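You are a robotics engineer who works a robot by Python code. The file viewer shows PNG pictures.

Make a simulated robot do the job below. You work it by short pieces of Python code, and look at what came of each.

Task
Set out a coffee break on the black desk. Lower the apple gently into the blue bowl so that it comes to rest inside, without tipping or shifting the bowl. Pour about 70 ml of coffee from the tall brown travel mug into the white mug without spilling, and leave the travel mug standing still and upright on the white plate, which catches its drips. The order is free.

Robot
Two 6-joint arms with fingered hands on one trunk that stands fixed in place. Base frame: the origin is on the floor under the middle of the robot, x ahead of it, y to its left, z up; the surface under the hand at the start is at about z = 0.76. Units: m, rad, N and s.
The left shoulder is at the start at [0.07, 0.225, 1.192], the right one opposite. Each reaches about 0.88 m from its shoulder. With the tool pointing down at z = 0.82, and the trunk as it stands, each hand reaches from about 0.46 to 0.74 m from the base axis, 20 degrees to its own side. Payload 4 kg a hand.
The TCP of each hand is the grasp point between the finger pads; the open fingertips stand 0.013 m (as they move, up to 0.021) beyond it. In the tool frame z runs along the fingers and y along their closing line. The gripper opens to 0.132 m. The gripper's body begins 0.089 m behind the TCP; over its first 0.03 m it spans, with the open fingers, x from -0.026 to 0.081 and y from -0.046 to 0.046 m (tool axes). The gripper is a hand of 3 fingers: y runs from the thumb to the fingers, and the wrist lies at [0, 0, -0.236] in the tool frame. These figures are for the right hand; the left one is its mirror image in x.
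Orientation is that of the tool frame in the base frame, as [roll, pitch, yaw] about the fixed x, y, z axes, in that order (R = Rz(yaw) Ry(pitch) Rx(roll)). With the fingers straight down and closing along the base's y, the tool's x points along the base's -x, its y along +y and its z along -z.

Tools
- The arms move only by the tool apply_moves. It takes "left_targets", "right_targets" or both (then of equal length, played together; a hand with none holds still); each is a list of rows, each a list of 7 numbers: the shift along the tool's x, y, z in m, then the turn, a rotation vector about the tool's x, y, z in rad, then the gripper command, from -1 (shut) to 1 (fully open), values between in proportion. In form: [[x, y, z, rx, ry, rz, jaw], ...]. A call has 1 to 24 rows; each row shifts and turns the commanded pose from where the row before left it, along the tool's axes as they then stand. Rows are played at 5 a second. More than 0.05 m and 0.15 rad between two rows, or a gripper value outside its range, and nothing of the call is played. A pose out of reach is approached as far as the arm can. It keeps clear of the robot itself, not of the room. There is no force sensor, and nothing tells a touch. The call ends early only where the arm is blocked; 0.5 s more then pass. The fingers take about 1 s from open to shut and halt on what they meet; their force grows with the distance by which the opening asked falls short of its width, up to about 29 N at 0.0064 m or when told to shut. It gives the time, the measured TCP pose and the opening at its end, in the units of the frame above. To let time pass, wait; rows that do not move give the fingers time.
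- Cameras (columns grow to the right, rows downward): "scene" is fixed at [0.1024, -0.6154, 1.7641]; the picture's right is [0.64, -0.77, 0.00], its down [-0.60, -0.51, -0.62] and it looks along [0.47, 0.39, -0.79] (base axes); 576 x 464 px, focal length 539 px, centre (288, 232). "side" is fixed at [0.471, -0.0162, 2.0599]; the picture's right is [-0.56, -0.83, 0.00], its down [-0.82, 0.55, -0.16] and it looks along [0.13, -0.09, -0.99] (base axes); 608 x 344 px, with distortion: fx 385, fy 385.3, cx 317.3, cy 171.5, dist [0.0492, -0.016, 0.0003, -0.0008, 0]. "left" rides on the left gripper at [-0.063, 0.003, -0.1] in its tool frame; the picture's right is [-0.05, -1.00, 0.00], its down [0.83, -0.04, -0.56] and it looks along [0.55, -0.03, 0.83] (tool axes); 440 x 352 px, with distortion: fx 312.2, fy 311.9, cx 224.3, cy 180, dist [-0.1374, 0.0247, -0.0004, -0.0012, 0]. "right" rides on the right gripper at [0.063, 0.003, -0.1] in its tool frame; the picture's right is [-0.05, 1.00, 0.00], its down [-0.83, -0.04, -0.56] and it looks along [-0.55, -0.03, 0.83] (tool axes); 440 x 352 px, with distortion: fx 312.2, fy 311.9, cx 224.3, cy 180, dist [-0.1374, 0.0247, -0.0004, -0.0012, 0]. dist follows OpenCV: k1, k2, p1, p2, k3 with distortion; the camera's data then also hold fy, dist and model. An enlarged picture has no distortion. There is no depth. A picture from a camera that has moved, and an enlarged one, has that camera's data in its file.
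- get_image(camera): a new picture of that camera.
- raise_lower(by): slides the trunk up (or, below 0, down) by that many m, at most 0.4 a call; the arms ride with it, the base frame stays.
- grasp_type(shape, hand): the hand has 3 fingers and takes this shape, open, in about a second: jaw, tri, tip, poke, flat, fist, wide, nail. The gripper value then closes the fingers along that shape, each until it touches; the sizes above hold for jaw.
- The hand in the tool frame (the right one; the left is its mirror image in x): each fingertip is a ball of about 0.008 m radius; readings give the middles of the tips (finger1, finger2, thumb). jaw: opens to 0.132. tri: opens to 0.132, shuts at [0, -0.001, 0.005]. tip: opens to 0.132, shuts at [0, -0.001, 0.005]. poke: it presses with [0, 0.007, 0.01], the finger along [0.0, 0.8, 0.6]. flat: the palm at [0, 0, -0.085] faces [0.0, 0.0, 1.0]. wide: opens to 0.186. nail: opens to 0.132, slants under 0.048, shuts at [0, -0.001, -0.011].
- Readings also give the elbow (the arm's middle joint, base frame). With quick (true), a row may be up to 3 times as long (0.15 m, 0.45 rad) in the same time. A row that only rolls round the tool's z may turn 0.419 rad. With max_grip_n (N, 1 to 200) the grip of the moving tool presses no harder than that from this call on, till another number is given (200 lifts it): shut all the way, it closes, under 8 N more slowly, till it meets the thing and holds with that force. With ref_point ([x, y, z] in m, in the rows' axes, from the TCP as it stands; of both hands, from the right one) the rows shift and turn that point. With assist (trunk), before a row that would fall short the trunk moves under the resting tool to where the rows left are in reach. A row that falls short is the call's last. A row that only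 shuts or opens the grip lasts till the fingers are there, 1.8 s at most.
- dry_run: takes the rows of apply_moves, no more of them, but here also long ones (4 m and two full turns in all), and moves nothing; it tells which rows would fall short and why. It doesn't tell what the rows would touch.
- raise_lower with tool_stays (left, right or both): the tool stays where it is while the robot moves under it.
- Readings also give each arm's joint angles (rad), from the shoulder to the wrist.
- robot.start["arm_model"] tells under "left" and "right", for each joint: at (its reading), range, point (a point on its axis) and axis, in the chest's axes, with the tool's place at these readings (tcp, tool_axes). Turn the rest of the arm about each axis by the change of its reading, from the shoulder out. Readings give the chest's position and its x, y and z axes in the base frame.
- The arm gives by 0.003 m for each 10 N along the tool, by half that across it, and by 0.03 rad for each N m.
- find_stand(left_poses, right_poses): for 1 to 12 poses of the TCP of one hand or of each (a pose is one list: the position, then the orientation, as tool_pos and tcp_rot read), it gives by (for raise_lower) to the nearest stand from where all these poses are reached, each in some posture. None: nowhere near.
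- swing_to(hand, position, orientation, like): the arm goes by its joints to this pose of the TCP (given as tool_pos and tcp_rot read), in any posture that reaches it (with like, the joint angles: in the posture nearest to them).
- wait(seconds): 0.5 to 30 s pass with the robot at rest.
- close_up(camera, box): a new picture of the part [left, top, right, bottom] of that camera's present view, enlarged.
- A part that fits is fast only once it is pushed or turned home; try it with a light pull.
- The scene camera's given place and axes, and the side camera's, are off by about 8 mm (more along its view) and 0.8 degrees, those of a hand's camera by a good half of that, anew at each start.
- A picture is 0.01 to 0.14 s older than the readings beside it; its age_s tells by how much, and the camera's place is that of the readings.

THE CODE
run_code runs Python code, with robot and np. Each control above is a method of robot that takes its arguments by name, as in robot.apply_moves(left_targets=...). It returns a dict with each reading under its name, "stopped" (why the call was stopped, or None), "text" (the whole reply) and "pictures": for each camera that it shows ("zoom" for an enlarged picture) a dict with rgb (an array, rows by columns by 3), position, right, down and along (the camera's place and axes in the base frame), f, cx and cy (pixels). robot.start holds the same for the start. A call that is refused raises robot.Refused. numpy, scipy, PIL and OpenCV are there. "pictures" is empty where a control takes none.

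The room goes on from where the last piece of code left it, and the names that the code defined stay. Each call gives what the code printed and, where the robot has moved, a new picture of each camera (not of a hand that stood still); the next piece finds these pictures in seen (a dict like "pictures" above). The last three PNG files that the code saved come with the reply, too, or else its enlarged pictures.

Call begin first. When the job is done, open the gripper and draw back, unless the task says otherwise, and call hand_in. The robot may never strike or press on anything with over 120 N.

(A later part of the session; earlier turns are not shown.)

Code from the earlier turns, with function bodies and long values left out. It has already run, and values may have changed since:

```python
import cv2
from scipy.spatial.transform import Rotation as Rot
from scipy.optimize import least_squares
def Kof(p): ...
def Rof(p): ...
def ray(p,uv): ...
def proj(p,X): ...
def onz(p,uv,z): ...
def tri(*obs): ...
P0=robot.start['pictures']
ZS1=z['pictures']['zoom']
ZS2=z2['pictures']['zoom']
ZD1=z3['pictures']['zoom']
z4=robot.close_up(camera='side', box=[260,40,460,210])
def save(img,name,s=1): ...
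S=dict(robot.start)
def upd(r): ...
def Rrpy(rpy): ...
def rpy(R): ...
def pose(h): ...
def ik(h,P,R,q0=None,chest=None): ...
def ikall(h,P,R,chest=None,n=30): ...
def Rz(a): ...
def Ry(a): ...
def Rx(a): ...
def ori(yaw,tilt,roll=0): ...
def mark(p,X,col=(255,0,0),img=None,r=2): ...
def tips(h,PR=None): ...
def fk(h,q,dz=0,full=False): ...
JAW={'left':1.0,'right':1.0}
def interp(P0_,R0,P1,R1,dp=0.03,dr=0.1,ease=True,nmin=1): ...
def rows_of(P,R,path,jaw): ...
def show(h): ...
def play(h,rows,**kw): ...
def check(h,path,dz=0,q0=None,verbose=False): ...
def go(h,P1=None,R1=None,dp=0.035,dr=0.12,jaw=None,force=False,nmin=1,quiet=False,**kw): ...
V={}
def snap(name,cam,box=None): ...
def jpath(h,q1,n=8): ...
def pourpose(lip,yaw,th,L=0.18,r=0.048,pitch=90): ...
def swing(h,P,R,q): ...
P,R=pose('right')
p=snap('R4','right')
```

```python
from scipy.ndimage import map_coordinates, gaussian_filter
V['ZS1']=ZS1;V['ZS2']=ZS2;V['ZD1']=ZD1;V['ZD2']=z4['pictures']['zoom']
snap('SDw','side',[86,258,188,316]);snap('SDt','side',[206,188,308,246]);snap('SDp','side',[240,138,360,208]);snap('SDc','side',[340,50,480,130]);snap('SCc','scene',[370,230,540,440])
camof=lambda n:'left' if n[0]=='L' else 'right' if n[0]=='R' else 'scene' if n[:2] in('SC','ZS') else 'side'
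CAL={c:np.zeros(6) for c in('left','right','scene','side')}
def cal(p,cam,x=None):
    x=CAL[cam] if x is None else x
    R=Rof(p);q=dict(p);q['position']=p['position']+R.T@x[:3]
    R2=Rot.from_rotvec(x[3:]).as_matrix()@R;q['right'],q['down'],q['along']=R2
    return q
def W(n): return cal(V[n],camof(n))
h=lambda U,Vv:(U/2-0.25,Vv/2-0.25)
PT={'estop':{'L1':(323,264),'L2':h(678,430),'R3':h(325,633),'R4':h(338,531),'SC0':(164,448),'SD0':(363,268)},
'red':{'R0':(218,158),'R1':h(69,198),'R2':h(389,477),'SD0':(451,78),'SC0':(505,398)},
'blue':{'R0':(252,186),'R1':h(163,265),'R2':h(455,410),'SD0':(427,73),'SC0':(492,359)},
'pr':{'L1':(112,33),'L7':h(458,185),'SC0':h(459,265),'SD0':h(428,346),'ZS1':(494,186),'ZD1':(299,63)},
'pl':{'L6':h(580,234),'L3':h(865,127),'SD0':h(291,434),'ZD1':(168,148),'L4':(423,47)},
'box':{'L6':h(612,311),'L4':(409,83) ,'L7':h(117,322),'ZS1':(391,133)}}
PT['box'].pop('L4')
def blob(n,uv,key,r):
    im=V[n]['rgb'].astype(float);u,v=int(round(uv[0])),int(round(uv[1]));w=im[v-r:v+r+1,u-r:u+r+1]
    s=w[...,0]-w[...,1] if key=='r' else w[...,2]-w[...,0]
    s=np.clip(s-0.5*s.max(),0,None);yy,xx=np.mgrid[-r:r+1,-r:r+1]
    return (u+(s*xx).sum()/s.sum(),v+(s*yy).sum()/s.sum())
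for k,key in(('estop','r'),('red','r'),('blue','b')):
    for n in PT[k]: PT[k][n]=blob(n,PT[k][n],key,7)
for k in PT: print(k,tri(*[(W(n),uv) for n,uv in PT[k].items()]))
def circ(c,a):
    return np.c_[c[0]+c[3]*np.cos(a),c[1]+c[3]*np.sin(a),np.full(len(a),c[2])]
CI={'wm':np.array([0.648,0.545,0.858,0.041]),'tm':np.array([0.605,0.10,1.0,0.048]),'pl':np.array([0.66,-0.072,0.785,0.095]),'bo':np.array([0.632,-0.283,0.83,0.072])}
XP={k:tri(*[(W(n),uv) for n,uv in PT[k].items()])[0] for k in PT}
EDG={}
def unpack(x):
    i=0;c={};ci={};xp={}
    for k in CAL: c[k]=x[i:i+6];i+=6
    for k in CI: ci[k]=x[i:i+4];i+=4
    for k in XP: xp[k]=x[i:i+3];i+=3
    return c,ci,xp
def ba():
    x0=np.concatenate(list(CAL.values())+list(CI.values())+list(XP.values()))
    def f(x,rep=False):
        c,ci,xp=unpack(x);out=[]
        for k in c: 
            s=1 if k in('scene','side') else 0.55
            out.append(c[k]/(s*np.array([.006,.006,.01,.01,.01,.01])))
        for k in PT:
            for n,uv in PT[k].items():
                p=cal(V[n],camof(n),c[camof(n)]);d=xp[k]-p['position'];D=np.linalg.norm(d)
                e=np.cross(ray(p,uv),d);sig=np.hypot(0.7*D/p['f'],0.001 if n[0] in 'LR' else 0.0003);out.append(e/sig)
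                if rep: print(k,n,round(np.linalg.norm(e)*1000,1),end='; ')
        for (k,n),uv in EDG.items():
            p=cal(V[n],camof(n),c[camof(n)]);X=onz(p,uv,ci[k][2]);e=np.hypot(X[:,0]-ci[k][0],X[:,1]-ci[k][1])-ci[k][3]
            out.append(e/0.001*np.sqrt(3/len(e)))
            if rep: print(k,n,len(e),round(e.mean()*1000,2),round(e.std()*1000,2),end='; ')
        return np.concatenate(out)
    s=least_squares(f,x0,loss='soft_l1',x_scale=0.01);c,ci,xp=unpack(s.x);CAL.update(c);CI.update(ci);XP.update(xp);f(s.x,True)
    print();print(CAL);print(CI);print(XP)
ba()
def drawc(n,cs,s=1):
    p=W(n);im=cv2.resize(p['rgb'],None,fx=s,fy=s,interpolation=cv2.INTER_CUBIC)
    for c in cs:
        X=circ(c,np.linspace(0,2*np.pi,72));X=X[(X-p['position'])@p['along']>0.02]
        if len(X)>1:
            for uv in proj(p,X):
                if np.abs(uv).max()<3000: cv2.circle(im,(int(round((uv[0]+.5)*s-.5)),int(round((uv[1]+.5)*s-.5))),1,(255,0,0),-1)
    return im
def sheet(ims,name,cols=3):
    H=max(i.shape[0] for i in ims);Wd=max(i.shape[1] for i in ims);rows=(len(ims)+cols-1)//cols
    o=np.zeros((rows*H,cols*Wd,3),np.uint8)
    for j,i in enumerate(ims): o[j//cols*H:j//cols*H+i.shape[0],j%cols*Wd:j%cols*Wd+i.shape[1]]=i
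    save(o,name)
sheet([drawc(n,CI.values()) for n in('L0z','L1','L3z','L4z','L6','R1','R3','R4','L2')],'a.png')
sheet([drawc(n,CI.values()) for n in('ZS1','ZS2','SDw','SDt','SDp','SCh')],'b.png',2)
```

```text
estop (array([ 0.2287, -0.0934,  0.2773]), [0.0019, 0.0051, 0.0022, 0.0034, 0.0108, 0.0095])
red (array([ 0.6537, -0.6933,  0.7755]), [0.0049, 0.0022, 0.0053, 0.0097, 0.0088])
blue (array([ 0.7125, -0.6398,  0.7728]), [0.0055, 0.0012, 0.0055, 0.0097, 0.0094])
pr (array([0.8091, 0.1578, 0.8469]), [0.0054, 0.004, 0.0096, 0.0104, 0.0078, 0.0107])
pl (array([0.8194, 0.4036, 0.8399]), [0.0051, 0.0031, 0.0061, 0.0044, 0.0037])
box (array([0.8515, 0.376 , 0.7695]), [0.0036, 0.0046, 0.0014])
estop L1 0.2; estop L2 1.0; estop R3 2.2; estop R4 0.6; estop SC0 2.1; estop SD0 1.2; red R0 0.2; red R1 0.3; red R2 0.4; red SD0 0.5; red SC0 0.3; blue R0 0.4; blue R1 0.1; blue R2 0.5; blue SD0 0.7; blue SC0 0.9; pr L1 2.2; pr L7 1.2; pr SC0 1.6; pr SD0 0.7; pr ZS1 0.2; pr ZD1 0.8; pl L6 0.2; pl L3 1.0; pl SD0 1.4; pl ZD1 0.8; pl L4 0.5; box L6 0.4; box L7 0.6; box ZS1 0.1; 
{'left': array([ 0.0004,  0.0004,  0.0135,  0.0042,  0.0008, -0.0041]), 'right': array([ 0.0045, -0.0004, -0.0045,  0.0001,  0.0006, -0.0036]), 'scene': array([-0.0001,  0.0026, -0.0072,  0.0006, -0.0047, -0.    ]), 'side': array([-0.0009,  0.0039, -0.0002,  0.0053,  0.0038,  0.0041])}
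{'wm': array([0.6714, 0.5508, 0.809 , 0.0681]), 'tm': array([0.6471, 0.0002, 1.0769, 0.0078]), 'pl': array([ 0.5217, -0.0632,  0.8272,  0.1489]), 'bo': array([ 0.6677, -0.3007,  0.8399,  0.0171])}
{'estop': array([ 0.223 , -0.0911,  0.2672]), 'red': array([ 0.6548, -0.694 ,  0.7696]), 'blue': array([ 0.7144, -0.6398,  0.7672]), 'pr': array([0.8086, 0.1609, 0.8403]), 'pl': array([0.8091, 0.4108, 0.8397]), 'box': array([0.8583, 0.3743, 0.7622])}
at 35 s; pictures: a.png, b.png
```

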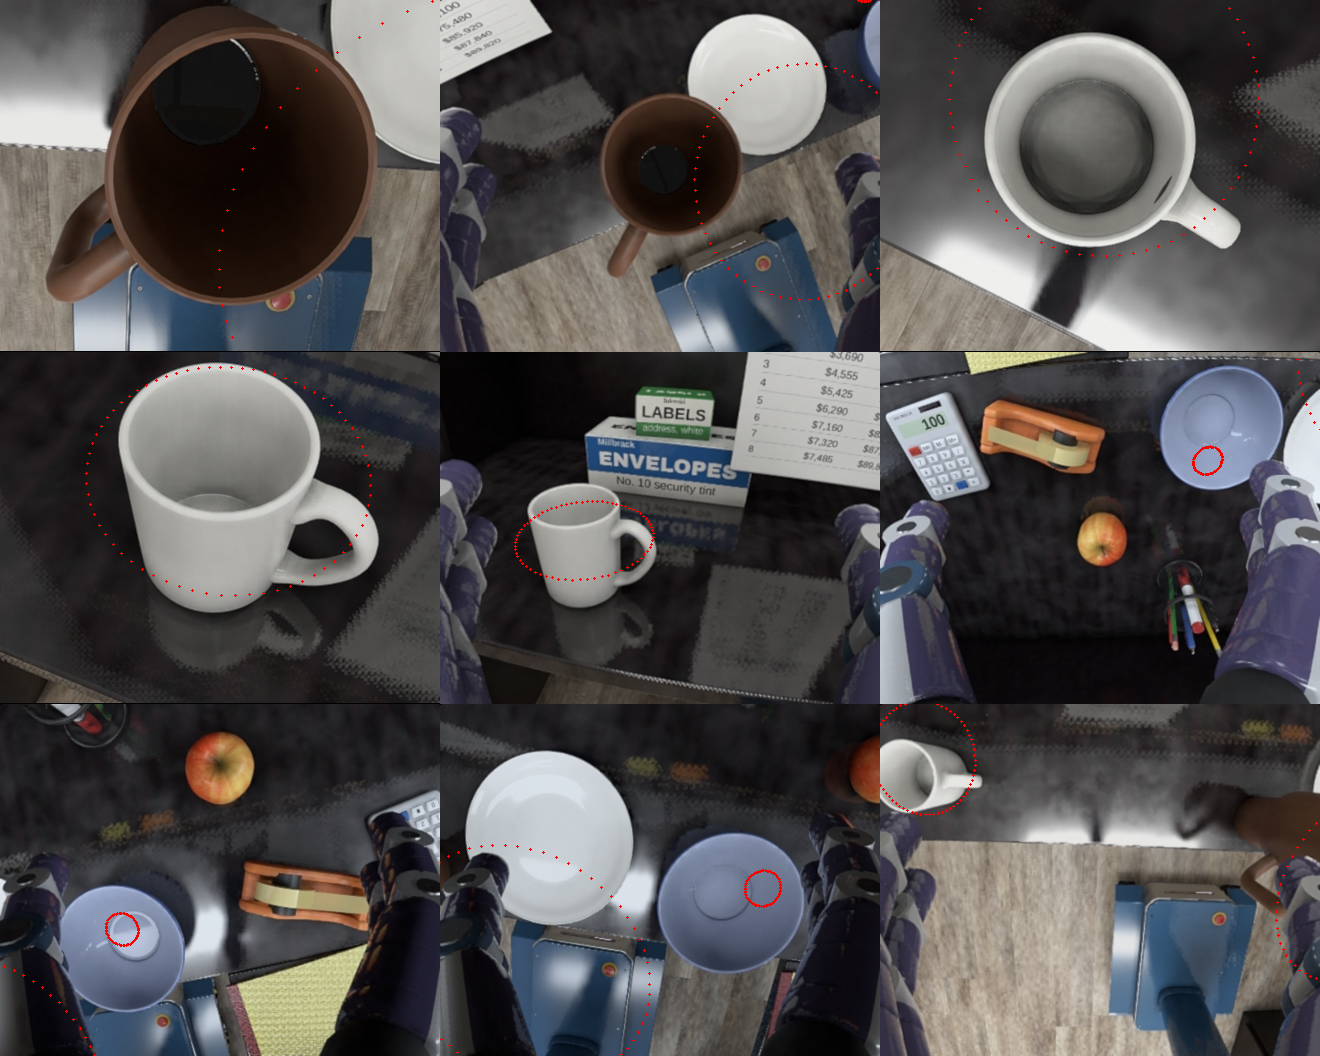

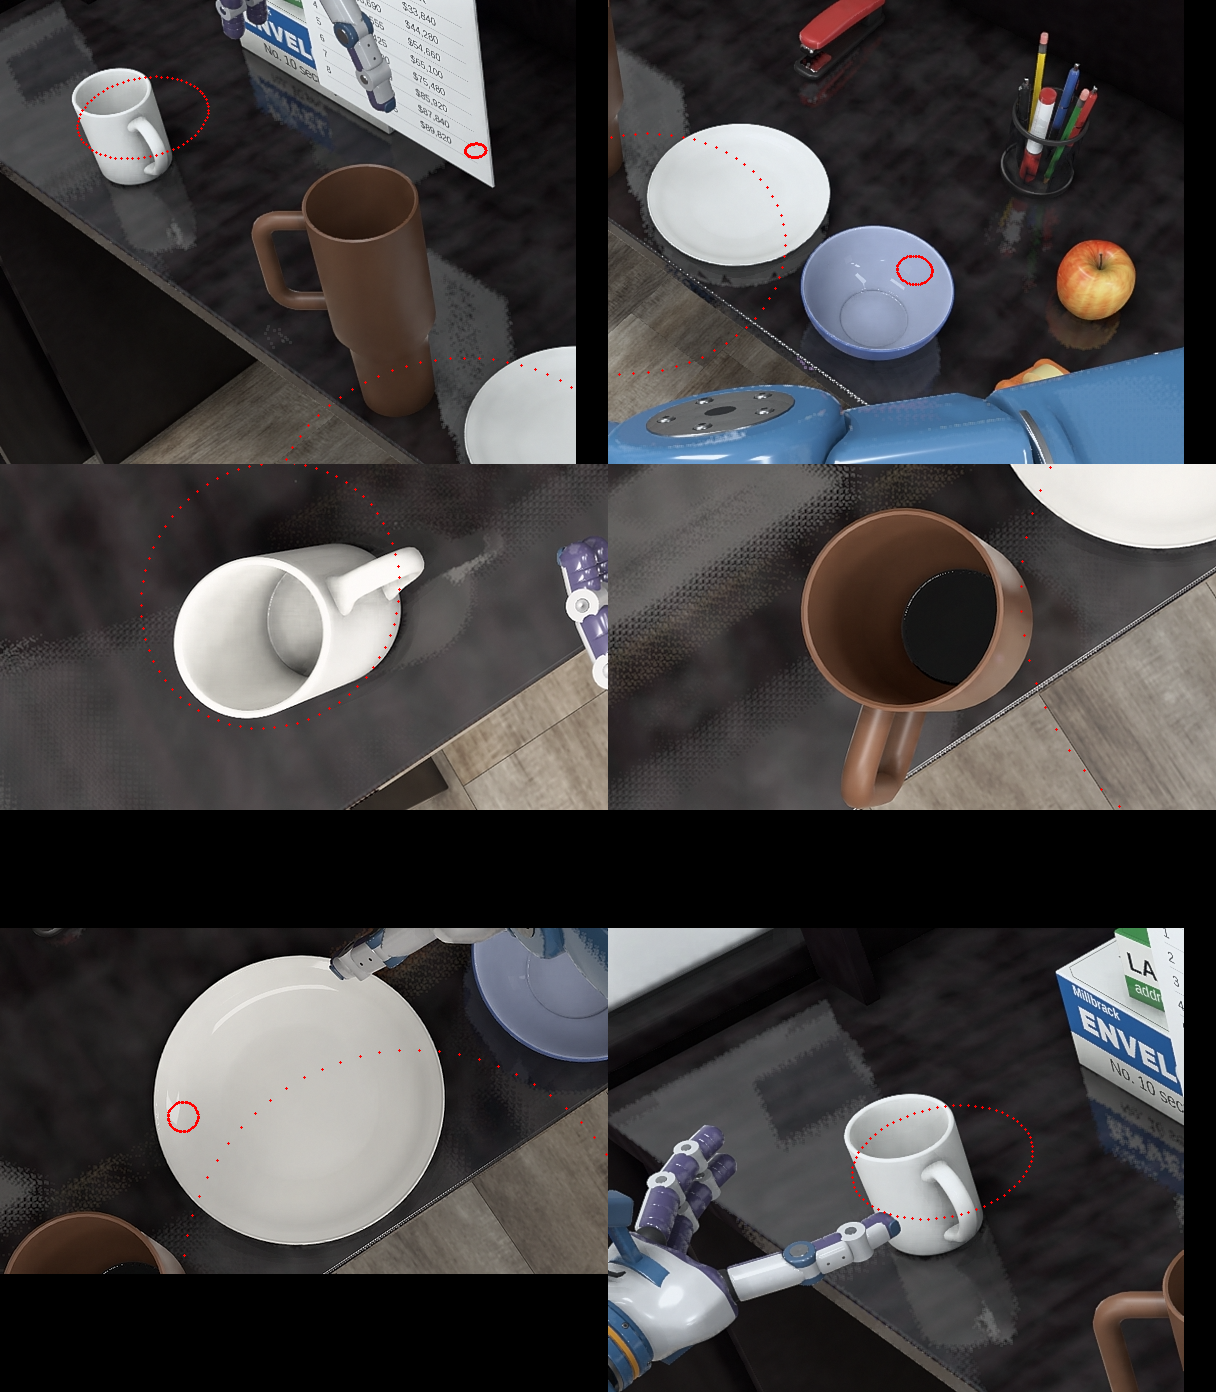

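```python
H2=lambda L:np.array([h(*u) for u in L]);A=lambda L:np.array(L,float)
CI.update({'wm':np.array([0.648,0.545,0.858,0.041]),'tm':np.array([0.605,0.10,1.0,0.048]),'pl':np.array([0.66,-0.072,0.785,0.095]),'bo':np.array([0.632,-0.283,0.83,0.072])})
EDG.update({('wm','L3z'):H2([(209,280),(631,280),(420,65),(420,494)]),('wm','L4z'):H2([(237,170),(641,180),(435,21),(430,338)]),('wm','L6'):H2([(176,318),(360,302),(280,263),(255,352)]),
('wm','SDw'):A([(174,179),(247,253),(255,93),(330,172)]),('wm','ZS1'):A([(72,98),(152,86),(117,68),(108,117)]),
('tm','L0z'):A([(106,180),(377,165),(235,26),(240,304)]),('tm','L1z'):A([(95,148),(367,145),(230,9),(232,282)]),('tm','ZS1'):A([(302,208),(420,198),(368,164),(355,242)]),('tm','SDt'):A([(193,146),(295,44),(397,146),(295,248)]),
('pl','SDp'):A([(154,172),(445,172),(300,27),(300,317)]),('pl','ZS2'):A([(39,195),(222,192),(132,124),(130,265)]),('pl','R4'):H2([(51,255),(386,275),(215,93),(225,442)]),('pl','L1'):A([(248,82),(386,88),(315,14),(318,155)]),
('bo','R4'):H2([(436,400),(729,395),(590,257),(575,539)]),('bo','R1'):H2([(560,170),(806,140),(700,28),(670,275)]),('bo','R3'):H2([(370,495),(225,363),(255,616)]),('bo','ZS2'):A([(192,287),(347,291),(268,226),(270,351)]),('bo','ZD2'):A([(251,208),(344,208),(298,163),(298,254)])})
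ba()
def edges(p,c,w=3.0,thr=6,n=72,sign=0):
    im=gaussian_filter(p['rgb'].astype(float),(0.7,0.7,0));a=np.linspace(0,2*np.pi,n,endpoint=False)
    u=proj(p,circ(c,a));t=proj(p,circ(c,a+0.01))-u;t/=np.linalg.norm(t,axis=1)[:,None];nn=np.c_[t[:,1],-t[:,0]]
    nn*=np.sign(((u-u.mean(0))*nn).sum(1))[:,None];s=np.arange(-w,w+.01,0.2);out=[]
    for ui,ni in zip(u,nn):
        q=ui+s[:,None]*ni
        if q.min()<2 or q[:,0].max()>im.shape[1]-3 or q[:,1].max()>im.shape[0]-3: continue
        pr=np.array([map_coordinates(im[...,k],[q[:,1],q[:,0]],order=3,prefilter=False) for k in range(3)])
        g=np.gradient(pr,0.2,axis=1);g=np.linalg.norm(g,axis=0) if sign==0 else sign*g.sum(0)/1.73;j=g.argmax()
        if g[j]>thr and 0<j<len(s)-1: out.append(q[j])
    return np.array(out)
for (k,n) in list(EDG):
    e=edges(W(n),CI[k],3,14)
    if len(e)>15: EDG[(k,n)]=e
ba()
sheet([drawc(n,CI.values()) for n in('L0z','L1','L3z','L4z','L6','R1','R3','R4','L2')],'a.png')
sheet([drawc(n,CI.values()) for n in('ZS1','ZS2','SDw','SDt')],'b.png',2)
```

```text
estop L1 0.3; estop L2 1.9; estop R3 2.8; estop R4 0.2; estop SC0 1.5; estop SD0 1.7; red R0 0.6; red R1 0.3; red R2 0.9; red SD0 1.2; red SC0 0.4; blue R0 0.5; blue R1 0.5; blue R2 1.1; blue SD0 0.9; blue SC0 0.3; pr L1 3.3; pr L7 1.6; pr SC0 1.2; pr SD0 0.3; pr ZS1 0.7; pr ZD1 0.2; pl L6 0.5; pl L3 0.8; pl SD0 1.3; pl ZD1 0.9; pl L4 0.4; box L6 1.3; box L7 1.3; box ZS1 0.1; wm L3z 4 -0.08 0.4; wm L4z 4 -0.27 0.95; wm L6 4 0.04 0.47; wm SDw 4 -0.23 0.31; wm ZS1 4 0.51 0.44; tm L0z 4 0.07 0.32; tm L1z 4 -0.18 0.46; tm ZS1 4 0.07 0.54; tm SDt 4 0.05 0.15; pl SDp 4 -0.14 0.45; pl ZS2 4 -0.08 0.73; pl R4 4 -0.07 0.38; pl L1 4 0.29 0.39; bo R4 4 0.06 0.25; bo R1 4 -0.1 0.25; bo R3 3 -0.24 0.24; bo ZS2 4 0.26 1.13; bo ZD2 4 0.17 0.32; 
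{'left': array([ 0.0003, -0.0022,  0.0116,  0.0075,  0.0008, -0.002 ]), 'right': array([ 0.0034,  0.001 , -0.009 , -0.0005, -0.0007, -0.005 ]), 'scene': array([-0.0001,  0.0046, -0.0061, -0.0016, -0.0063, -0.0025]), 'side': array([ 0.0016,  0.0018, -0.0053,  0.0055,  0.0053,  0.0027])}
{'wm': array([0.6525, 0.5498, 0.8556, 0.0399]), 'tm': array([0.6095, 0.1006, 0.9935, 0.0472]), 'pl': array([ 0.6695, -0.0696,  0.7774,  0.1001]), 'bo': array([ 0.6393, -0.2801,  0.8249,  0.0749])}
{'estop': array([ 0.2247, -0.091 ,  0.2727]), 'red': array([ 0.6536, -0.6945,  0.7724]), 'blue': array([ 0.7135, -0.6404,  0.7699]), 'pr': array([0.8114, 0.1601, 0.8406]), 'pl': array([0.8116, 0.4113, 0.8407]), 'box': array([0.8631, 0.3745, 0.7613])}
estop L1 0.6; estop L2 1.9; estop R3 2.7; estop R4 0.3; estop SC0 1.3; estop SD0 1.4; red R0 0.5; red R1 0.2; red R2 0.8; red SD0 0.9; red SC0 0.3; blue R0 0.4; blue R1 0.4; blue R2 1.0; blue SD0 0.8; blue SC0 0.4; pr L1 3.7; pr L7 1.7; pr SC0 1.0; pr SD0 0.5; pr ZS1 0.8; pr ZD1 0.1; pl L6 0.6; pl L3 0.9; pl SD0 1.3; pl ZD1 0.9; pl L4 0.3; box L6 1.0; box L7 1.3; box ZS1 0.2; wm L3z 71 0.21 0.62; wm L4z 47 0.02 1.08; wm L6 58 -0.36 1.17; wm SDw 57 0.43 0.3; wm ZS1 70 -0.33 1.14; tm L0z 56 0.27 0.24; tm L1z 62 -0.23 0.42; tm ZS1 46 -0.01 0.48; tm SDt 64 -0.05 0.45; pl SDp 70 -0.2 0.3; pl ZS2 72 0.17 0.37; pl R4 69 -0.01 0.9; pl L1 61 0.04 0.44; bo R4 54 0.06 0.24; bo R1 68 0.22 0.45; bo R3 64 -0.32 1.18; bo ZS2 71 0.19 0.72; bo ZD2 72 -0.15 0.39; 
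{'left': array([ 0.0006, -0.002 ,  0.0123,  0.0079, -0.0002, -0.0021]), 'right': array([ 0.0038,  0.0014, -0.0096, -0.0003, -0.0004, -0.0044]), 'scene': array([ 0.0014,  0.0033, -0.0047, -0.0004, -0.0056, -0.0019]), 'side': array([ 0.002 ,  0.0032, -0.0051,  0.0046,  0.0051,  0.0028])}
{'wm': array([0.6521, 0.5492, 0.856 , 0.0394]), 'tm': array([0.609 , 0.1005, 0.9937, 0.047 ]), 'pl': array([ 0.6692, -0.0697,  0.7777,  0.1   ]), 'bo': array([ 0.6388, -0.2803,  0.8257,  0.0747])}
{'estop': array([ 0.2245, -0.0917,  0.2738]), 'red': array([ 0.6536, -0.6943,  0.7735]), 'blue': array([ 0.7135, -0.6402,  0.7709]), 'pr': array([0.8111, 0.1596, 0.84  ]), 'pl': array([0.8111, 0.4108, 0.8405]), 'box': array([0.8626, 0.3736, 0.7608])}
at 35 s; pictures: a.png, b.png
```

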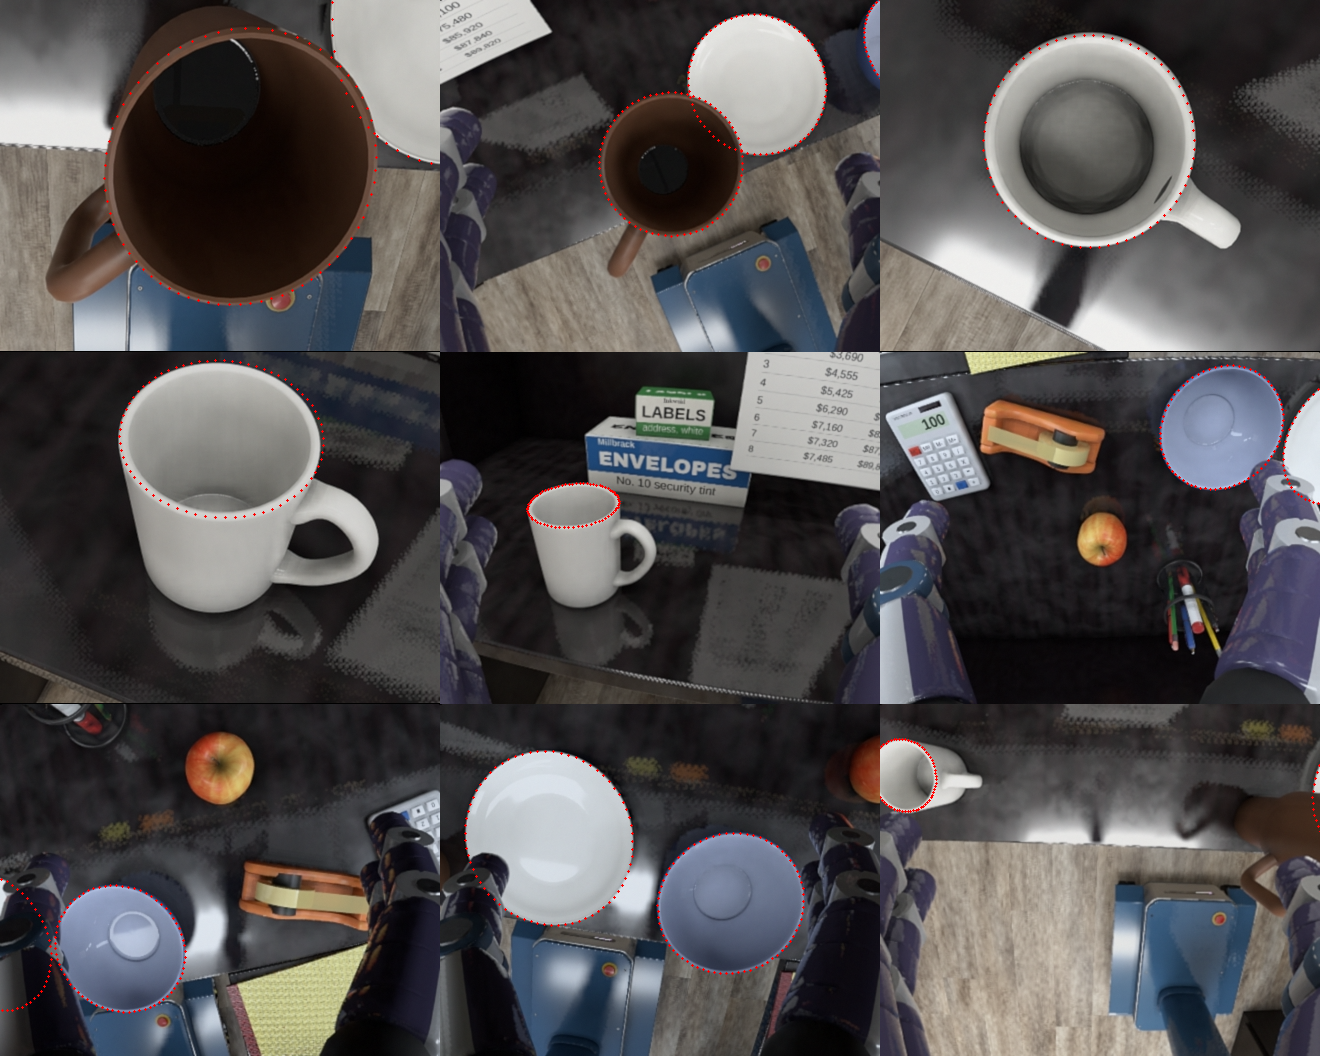

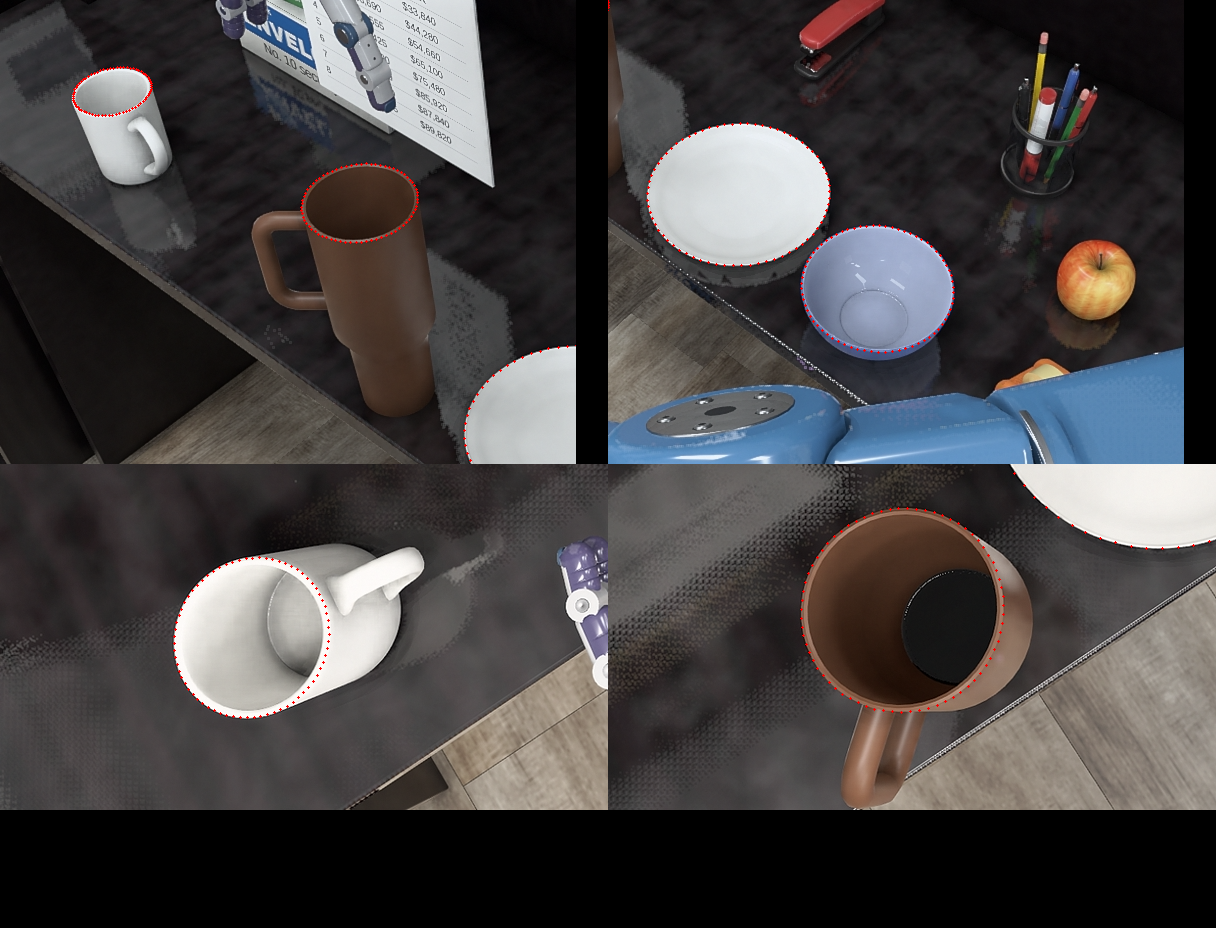

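```python
def fitc(obs,c0,fixxy=False):
    def f(c):
        o=[]
        for n,uv in obs.items():
            X=np.atleast_2d(onz(W(n),uv,c[2]));o.append((np.hypot(X[:,0]-c[0],X[:,1]-c[1])-c[3])/np.sqrt(len(X)))
        if fixxy: o.append(c[:2]-np.array(c0[:2]))
        return np.concatenate(o)*1000
    s=least_squares(f,c0,loss='soft_l1',f_scale=0.3);return s.x,np.abs(s.fun).max()
wm=CI['wm'];tm=CI['tm'];bo=CI['bo'];pl=CI['pl']
wf=fitc({'L3z':H2([(279,292),(548,292),(414,158),(414,429)]),'L4z':H2([(430,283),(360,299),(497,302)]),'SDw':A([(268,160),(281,114),(290,202)])},[wm[0],wm[1],0.768,0.035]);print('wm floor',wf)
wi=fitc({'L3z':H2([(229,280),(611,280),(420,85),(420,475)]),'L4z':H2([(257,175),(621,180),(435,38),(430,320)]),'SDw':A([(181,179),(323,172),(247,246)])},[wm[0],wm[1],0.856,0.036]);print('wm inner rim',wi)
cf=fitc({'L1z':A([(168,155),(264,155),(216,108),(216,203)]),'L0z':A([(154,92),(261,90),(207,145)]),'SDt':A([(293,163),(350,106),(350,220)])},[tm[0],tm[1],0.82,0.03]);print('coffee',cf)
bf=fitc({'R4':H2([(507,375),(623,378),(565,319),(565,432)]),'R3':H2([(218,463),(320,463),(268,413),(270,513)]),'R1':H2([(607,138),(709,132),(660,84),(655,187)]),'ZS2':A([(232,319),(300,319),(266,289)])},[bo[0],bo[1],0.768,0.03]);print('bowl floor',bf)
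ap=tri((W('R1'),h(444,374)),(W('R2'),h(598,141)),(W('R3'),h(440,128)),(W('ZS2'),(488,280)),(W('ZD2'),(312,82)));print('apple',ap)
for n,a,b in [('R1',h(394,374),h(494,374)),('R3',h(371,128),h(509,128)),('R3',h(440,55),h(440,201)),('R2',h(533,141),h(664,141)),('ZS2',(449,280),(527,280)),('ZS2',(488,240),(488,320))]:
    p=W(n);print(n,np.linalg.norm(ray(p,a)-ray(p,b))*np.linalg.norm(ap[0]-p['position']))
def sil(p,uv,c):
    v=ray(p,uv);o=p['position'];t=((c[:2]-o[:2])@v[:2])/(v[:2]@v[:2]);X=o+t*v;return np.round([np.linalg.norm(X[:2]-c[:2]),X[2]],4)
p=W('ZS1')
for uv in [(310,240),(320,283),(330,324),(335,336),(349,350),(355,375),(361,397),(424,240),(431,290),(436,315),(435,325),(429,340),(432,365),(434,390)]: print(uv,sil(p,uv,tm))
hd=onz(W('L1'),(175,273),0.975);print('handle tip',hd,np.degrees(np.arctan2(*(hd-tm[:3])[[1,0]])),np.linalg.norm((hd-tm[:3])[:2]))
ha=np.arctan2(*(hd-tm[:3])[[1,0]]);nrm=np.array([-np.sin(ha),np.cos(ha),0])
for uv in [(285,211),(252,235),(272,295),(295,310),(320,310),(320,293)]:
    v=ray(p,uv);X=p['position']+v*((tm[:3]-p['position'])@nrm)/(v@nrm);print('handle',uv,np.linalg.norm((X-tm[:3])[:2]),X[2])
```

```text
wm floor (array([0.6528, 0.5491, 0.7664, 0.0341]), np.float64(0.1144862076841355))
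wm inner rim (array([0.6528, 0.5498, 0.853 , 0.0362]), np.float64(0.4191792389010539))
coffee (array([0.6088, 0.1007, 0.8007, 0.0318]), np.float64(0.747203056340479))
bowl floor (array([ 0.6392, -0.2804,  0.7684,  0.0346]), np.float64(0.8054391291463826))
apple (array([ 0.8119, -0.4342,  0.7864]), [0.0009, 0.0015, 0.0008, 0.0008, 0.0007])
R1 0.0784829078775532
R3 0.07737956138277018
R3 0.07966164991449796
R2 0.08155550773530272
ZS2 0.07767584198781129
ZS2 0.08214917269073874
(310, 240) [0.046  0.9645]
(320, 283) [0.0467 0.9145]
(330, 324) [0.0471 0.8634]
(335, 336) [0.0455 0.8471]
(349, 350) [0.0365 0.8249]
(355, 375) [0.0366 0.7904]
(361, 397) [0.0361 0.7584]
(424, 240) [0.0463 0.9419]
(431, 290) [0.0452 0.8817]
(436, 315) [0.0459 0.8495]
(435, 325) [0.0436 0.8367]
(429, 340) [0.0359 0.8179]
(432, 365) [0.0346 0.7833]
(434, 390) [0.0324 0.7475]
handle tip [0.5521 0.167  0.975 ] 130.51233325959774 0.08754021386072866
handle (285, 211) 0.06248786600511855 0.9842530708913723
handle (252, 235) 0.09525309047294485 0.9577831469908035
handle (272, 295) 0.09343604300703082 0.8861544094377366
handle (295, 310) 0.07707995855865878 0.8669433229716547
handle (320, 310) 0.05501820680760565 0.8666648868445835
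handle (320, 293) 0.05115321137780627 0.8881358936407662
at 35 s; pictures: none, as the robot has not moved
```

```python
def jawcmd(gap): return float(np.clip(2*gap/0.132-1,-1,1))
def grip(h,j,n=3,**kw):
    JAW[h]=j;r=play(h,[[0,0,0,0,0,0,j]]*n,**kw);print(h,'gap',S[h+'_finger_gap'],S[h+'_fingertips']);return r
def zoomat(name,cam,X,half):
    base={'scene':P0['scene'],'side':P0['side']}[cam];u=proj(cal(base,cam),X);Hh,Ww=base['rgb'].shape[:2];hw=half;hh=half*Hh/Ww
    u=np.clip(u,[hw,hh],[Ww-hw,Hh-hh])
    return snap(name,cam,[int(round(x)) for x in(u[0]-hw,u[1]-hh,u[0]+hw,u[1]+hh)])
def grid(n,hnd,ax=(1,2),s=2):
    p=W(n);P,R=pose(hnd);im=cv2.resize(p['rgb'],None,fx=s,fy=s,interpolation=cv2.INTER_CUBIC)
    for a in np.arange(-0.08,0.081,0.02):
        for b in np.arange(-0.24,0.021,0.02):
            v=np.zeros(3);v[ax[0]]=a;v[ax[1]]=b;u=(proj(p,P+R@v)+.5)*s
            cv2.circle(im,(int(u[0]),int(u[1])),2,(255,0,0) if abs(a)<1e-6 or abs(b)<1e-6 else (0,255,0),-1)
    return im
go('left',[0.66,0.30,0.93],ori(-5,90))
grip('left',jawcmd(0.071))
P,R=pose('left');zoomat('SDh','side',P-0.1*R[:,2],85);save(grid('SDh','left'),'a.png')
go('left',[0.66,0.30,0.93],ori(-5,90,90))
P,R=pose('left');zoomat('SDh2','side',P-0.1*R[:,2],85);save(grid('SDh2','left',(0,2)),'b.png')
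```

```text
left t 36.1 P [0.6604 0.3018 0.9291] rpy [1.192 1.568 1.102] gap 0.132 q [1.679, 0.312, 0.0, 1.688, -0.4, 1.592, 1.529] chest [0.0241, -0.0002, 1.2522]
   err [ 0.0004  0.0018 -0.0009] [ 0.143  -0.0722 -0.1566]
left gap 0.0703 [[-0.0119, 0.0431, 0.0053], [0.0117, 0.043, 0.0048], [-0.0005, -0.0441, 0.005]]
left t 42.3 P [0.6575 0.2993 0.9321] rpy [1.571 0.    1.482] gap 0.0706 q [1.686, 0.312, 0.0, 1.698, -0.4, 1.593, -0.042] chest [0.0242, -0.0004, 1.2522]
   err [-0.0025 -0.0007  0.0021] [ 0.001   0.0116 -0.0877]
at 42 s; pictures: scene, left, side, a.png, b.png
```

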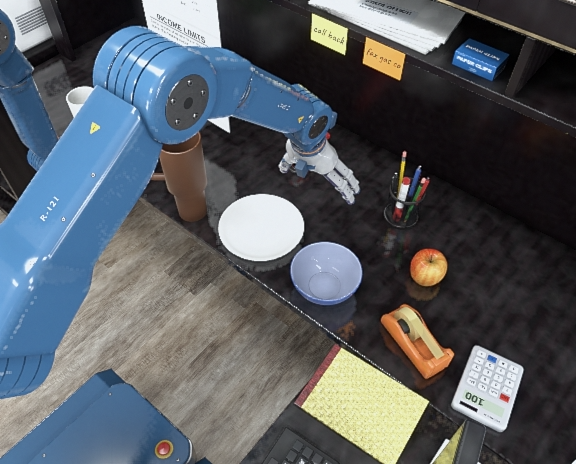

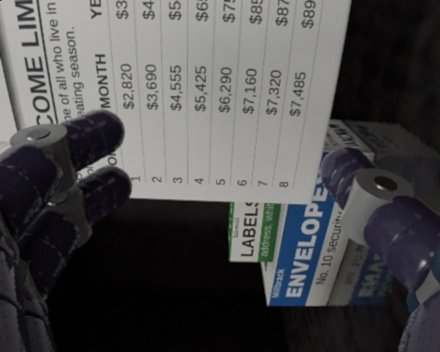

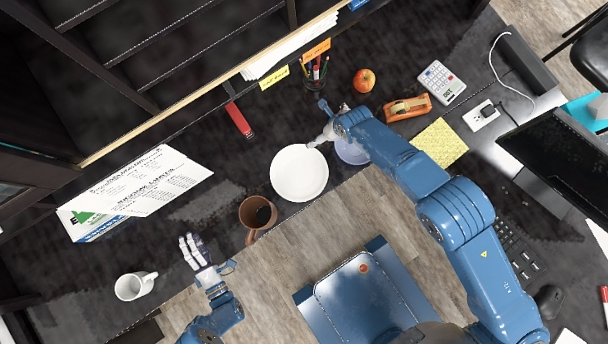

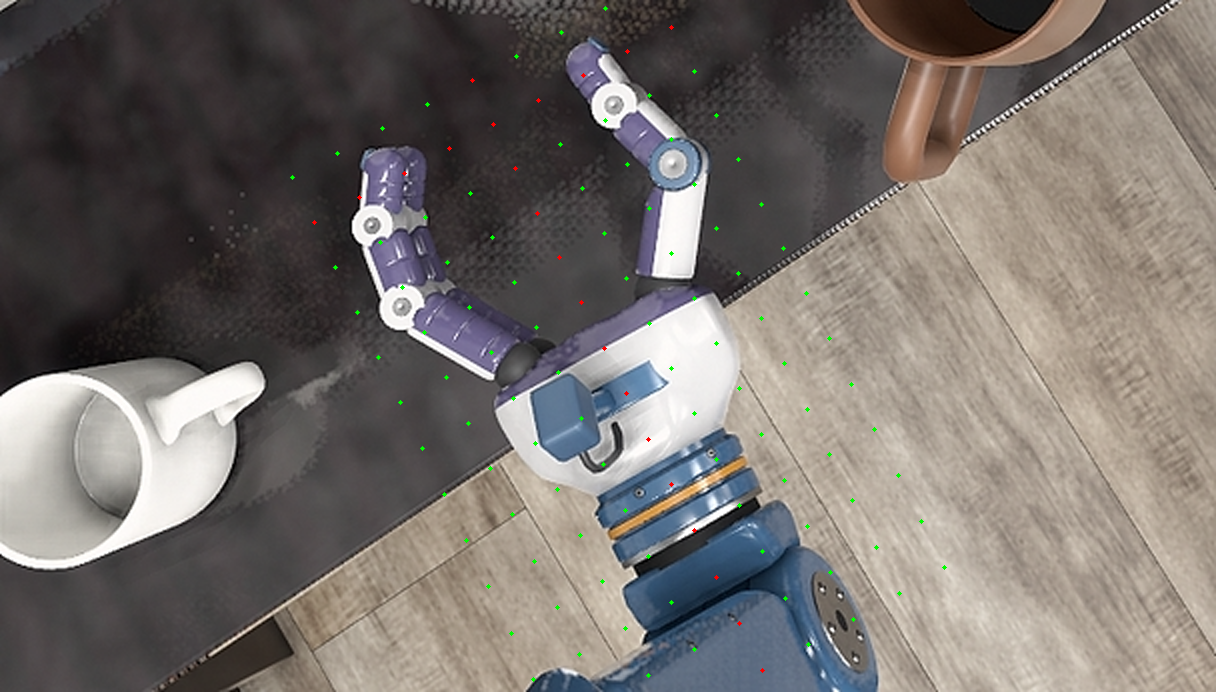

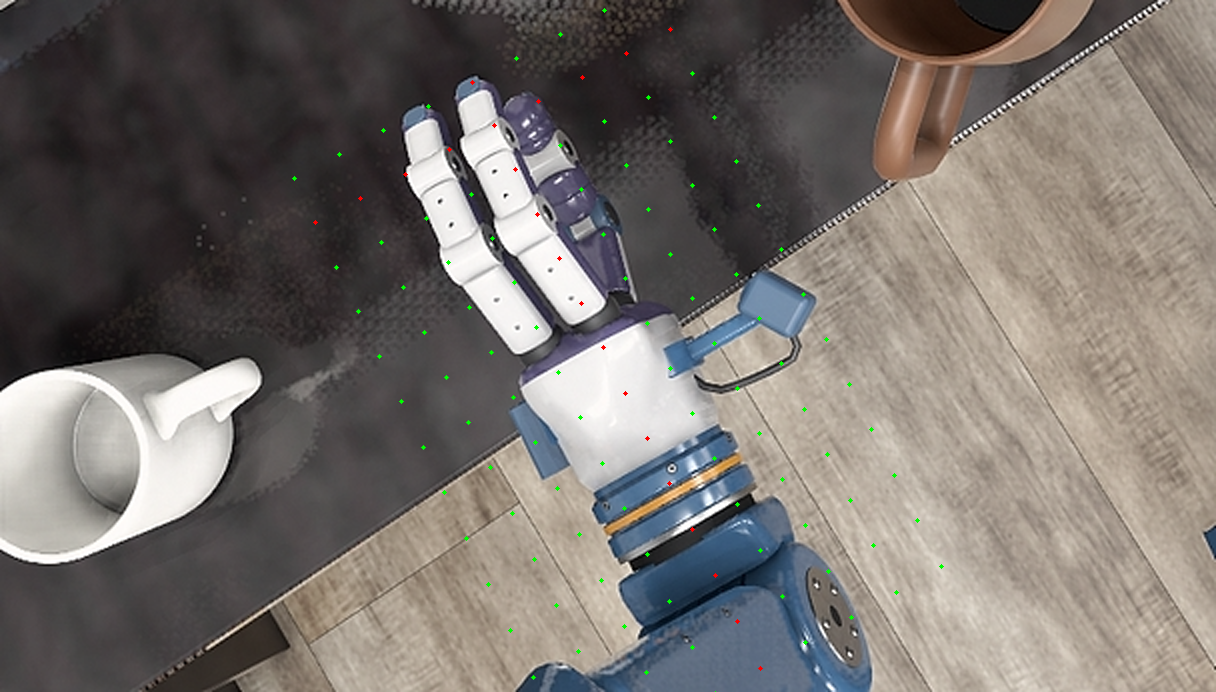

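```python
def zalong(p,uv,xy):
    v=ray(p,uv);o=p['position'];t=((np.array(xy[:2])-o[:2])@v[:2])/(v[:2]@v[:2]);return o+t*v
X=zalong(W('L7'),h(444,387),XP['pr']);print('refl',X,(X[2]+XP['pr'][2])/2)
X=zalong(W('L6'),h(545,424),XP['pl']);print('refl',X,(X[2]+XP['pl'][2])/2)
for z_ in(0.75,0.755,0.76,0.765):
    print(z_,[round(float(np.linalg.norm((onz(W(n),uv,z_)-c[:3])[:2])),4) for n,uv,c in[('L4z',h(430,521),wm),('L6',h(280,513),wm),('ZS1',(132,184),wm),('ZS1',(398,417),tm),('L7',h(755,487),tm)]])
print('pad',tri((W('R2'),h(245,381)),(W('SD0'),(441,117)),(W('SC0'),(430,400))))
print('outlet',tri((W('R2'),h(214,452)),(W('SD0'),(461.5,116)),(W('R0'),(248,69))))
go('left',[0.62,0.33,0.98],ori(0,85,0),jaw=1.0)
go('right',[0.70,-0.41,0.95],ori(-16,32,180))
p=snap('R5','right');save(p['rgb'],'a.png',2)
zoomat('SCa','scene',ap[0],48);save(V['SCa']['rgb'],'b.png')
```

```text
refl [0.8118 0.1608 0.6849] 0.76243898477858
refl [0.8111 0.4119 0.6827] 0.7615744612729469
0.75 [0.0315, 0.0262, 0.0236, 0.0282, 0.0216]
0.755 [0.0336, 0.0307, 0.0289, 0.0323, 0.026]
0.76 [0.0357, 0.0352, 0.0345, 0.0365, 0.0312]
0.765 [0.0377, 0.0397, 0.0403, 0.0406, 0.0369]
pad (array([ 0.5606, -0.587 ,  0.7645]), [0.0026, 0.0024, 0.0037])
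outlet (array([ 0.5216, -0.646 ,  0.7647]), [0.0011, 0.0013, 0.0004])
left t 46.8 P [0.6225 0.3301 0.9795] rpy [3.134 1.485 3.132] gap 0.1318 q [1.923, 0.499, 0.0, 1.988, -0.457, 1.524, 1.374] chest [0.0242, -0.0002, 1.2522]
   err [ 0.0025  0.0001 -0.0005] [ 0.0372 -0.0844 -0.1162]
right t 49.2 P [ 0.7014 -0.4083  0.9509] rpy [-3.135 -0.544 -0.27 ] gap 0.1318 q [2.147, 0.398, 0.0, 1.44, -0.902, -0.171, 2.299] chest [0.0242, -0.0003, 1.2522]
   err [0.0014 0.0017 0.0009] [0.5351 0.7127 0.728 ]
at 49 s; pictures: scene, right, left, side, a.png, b.png
```

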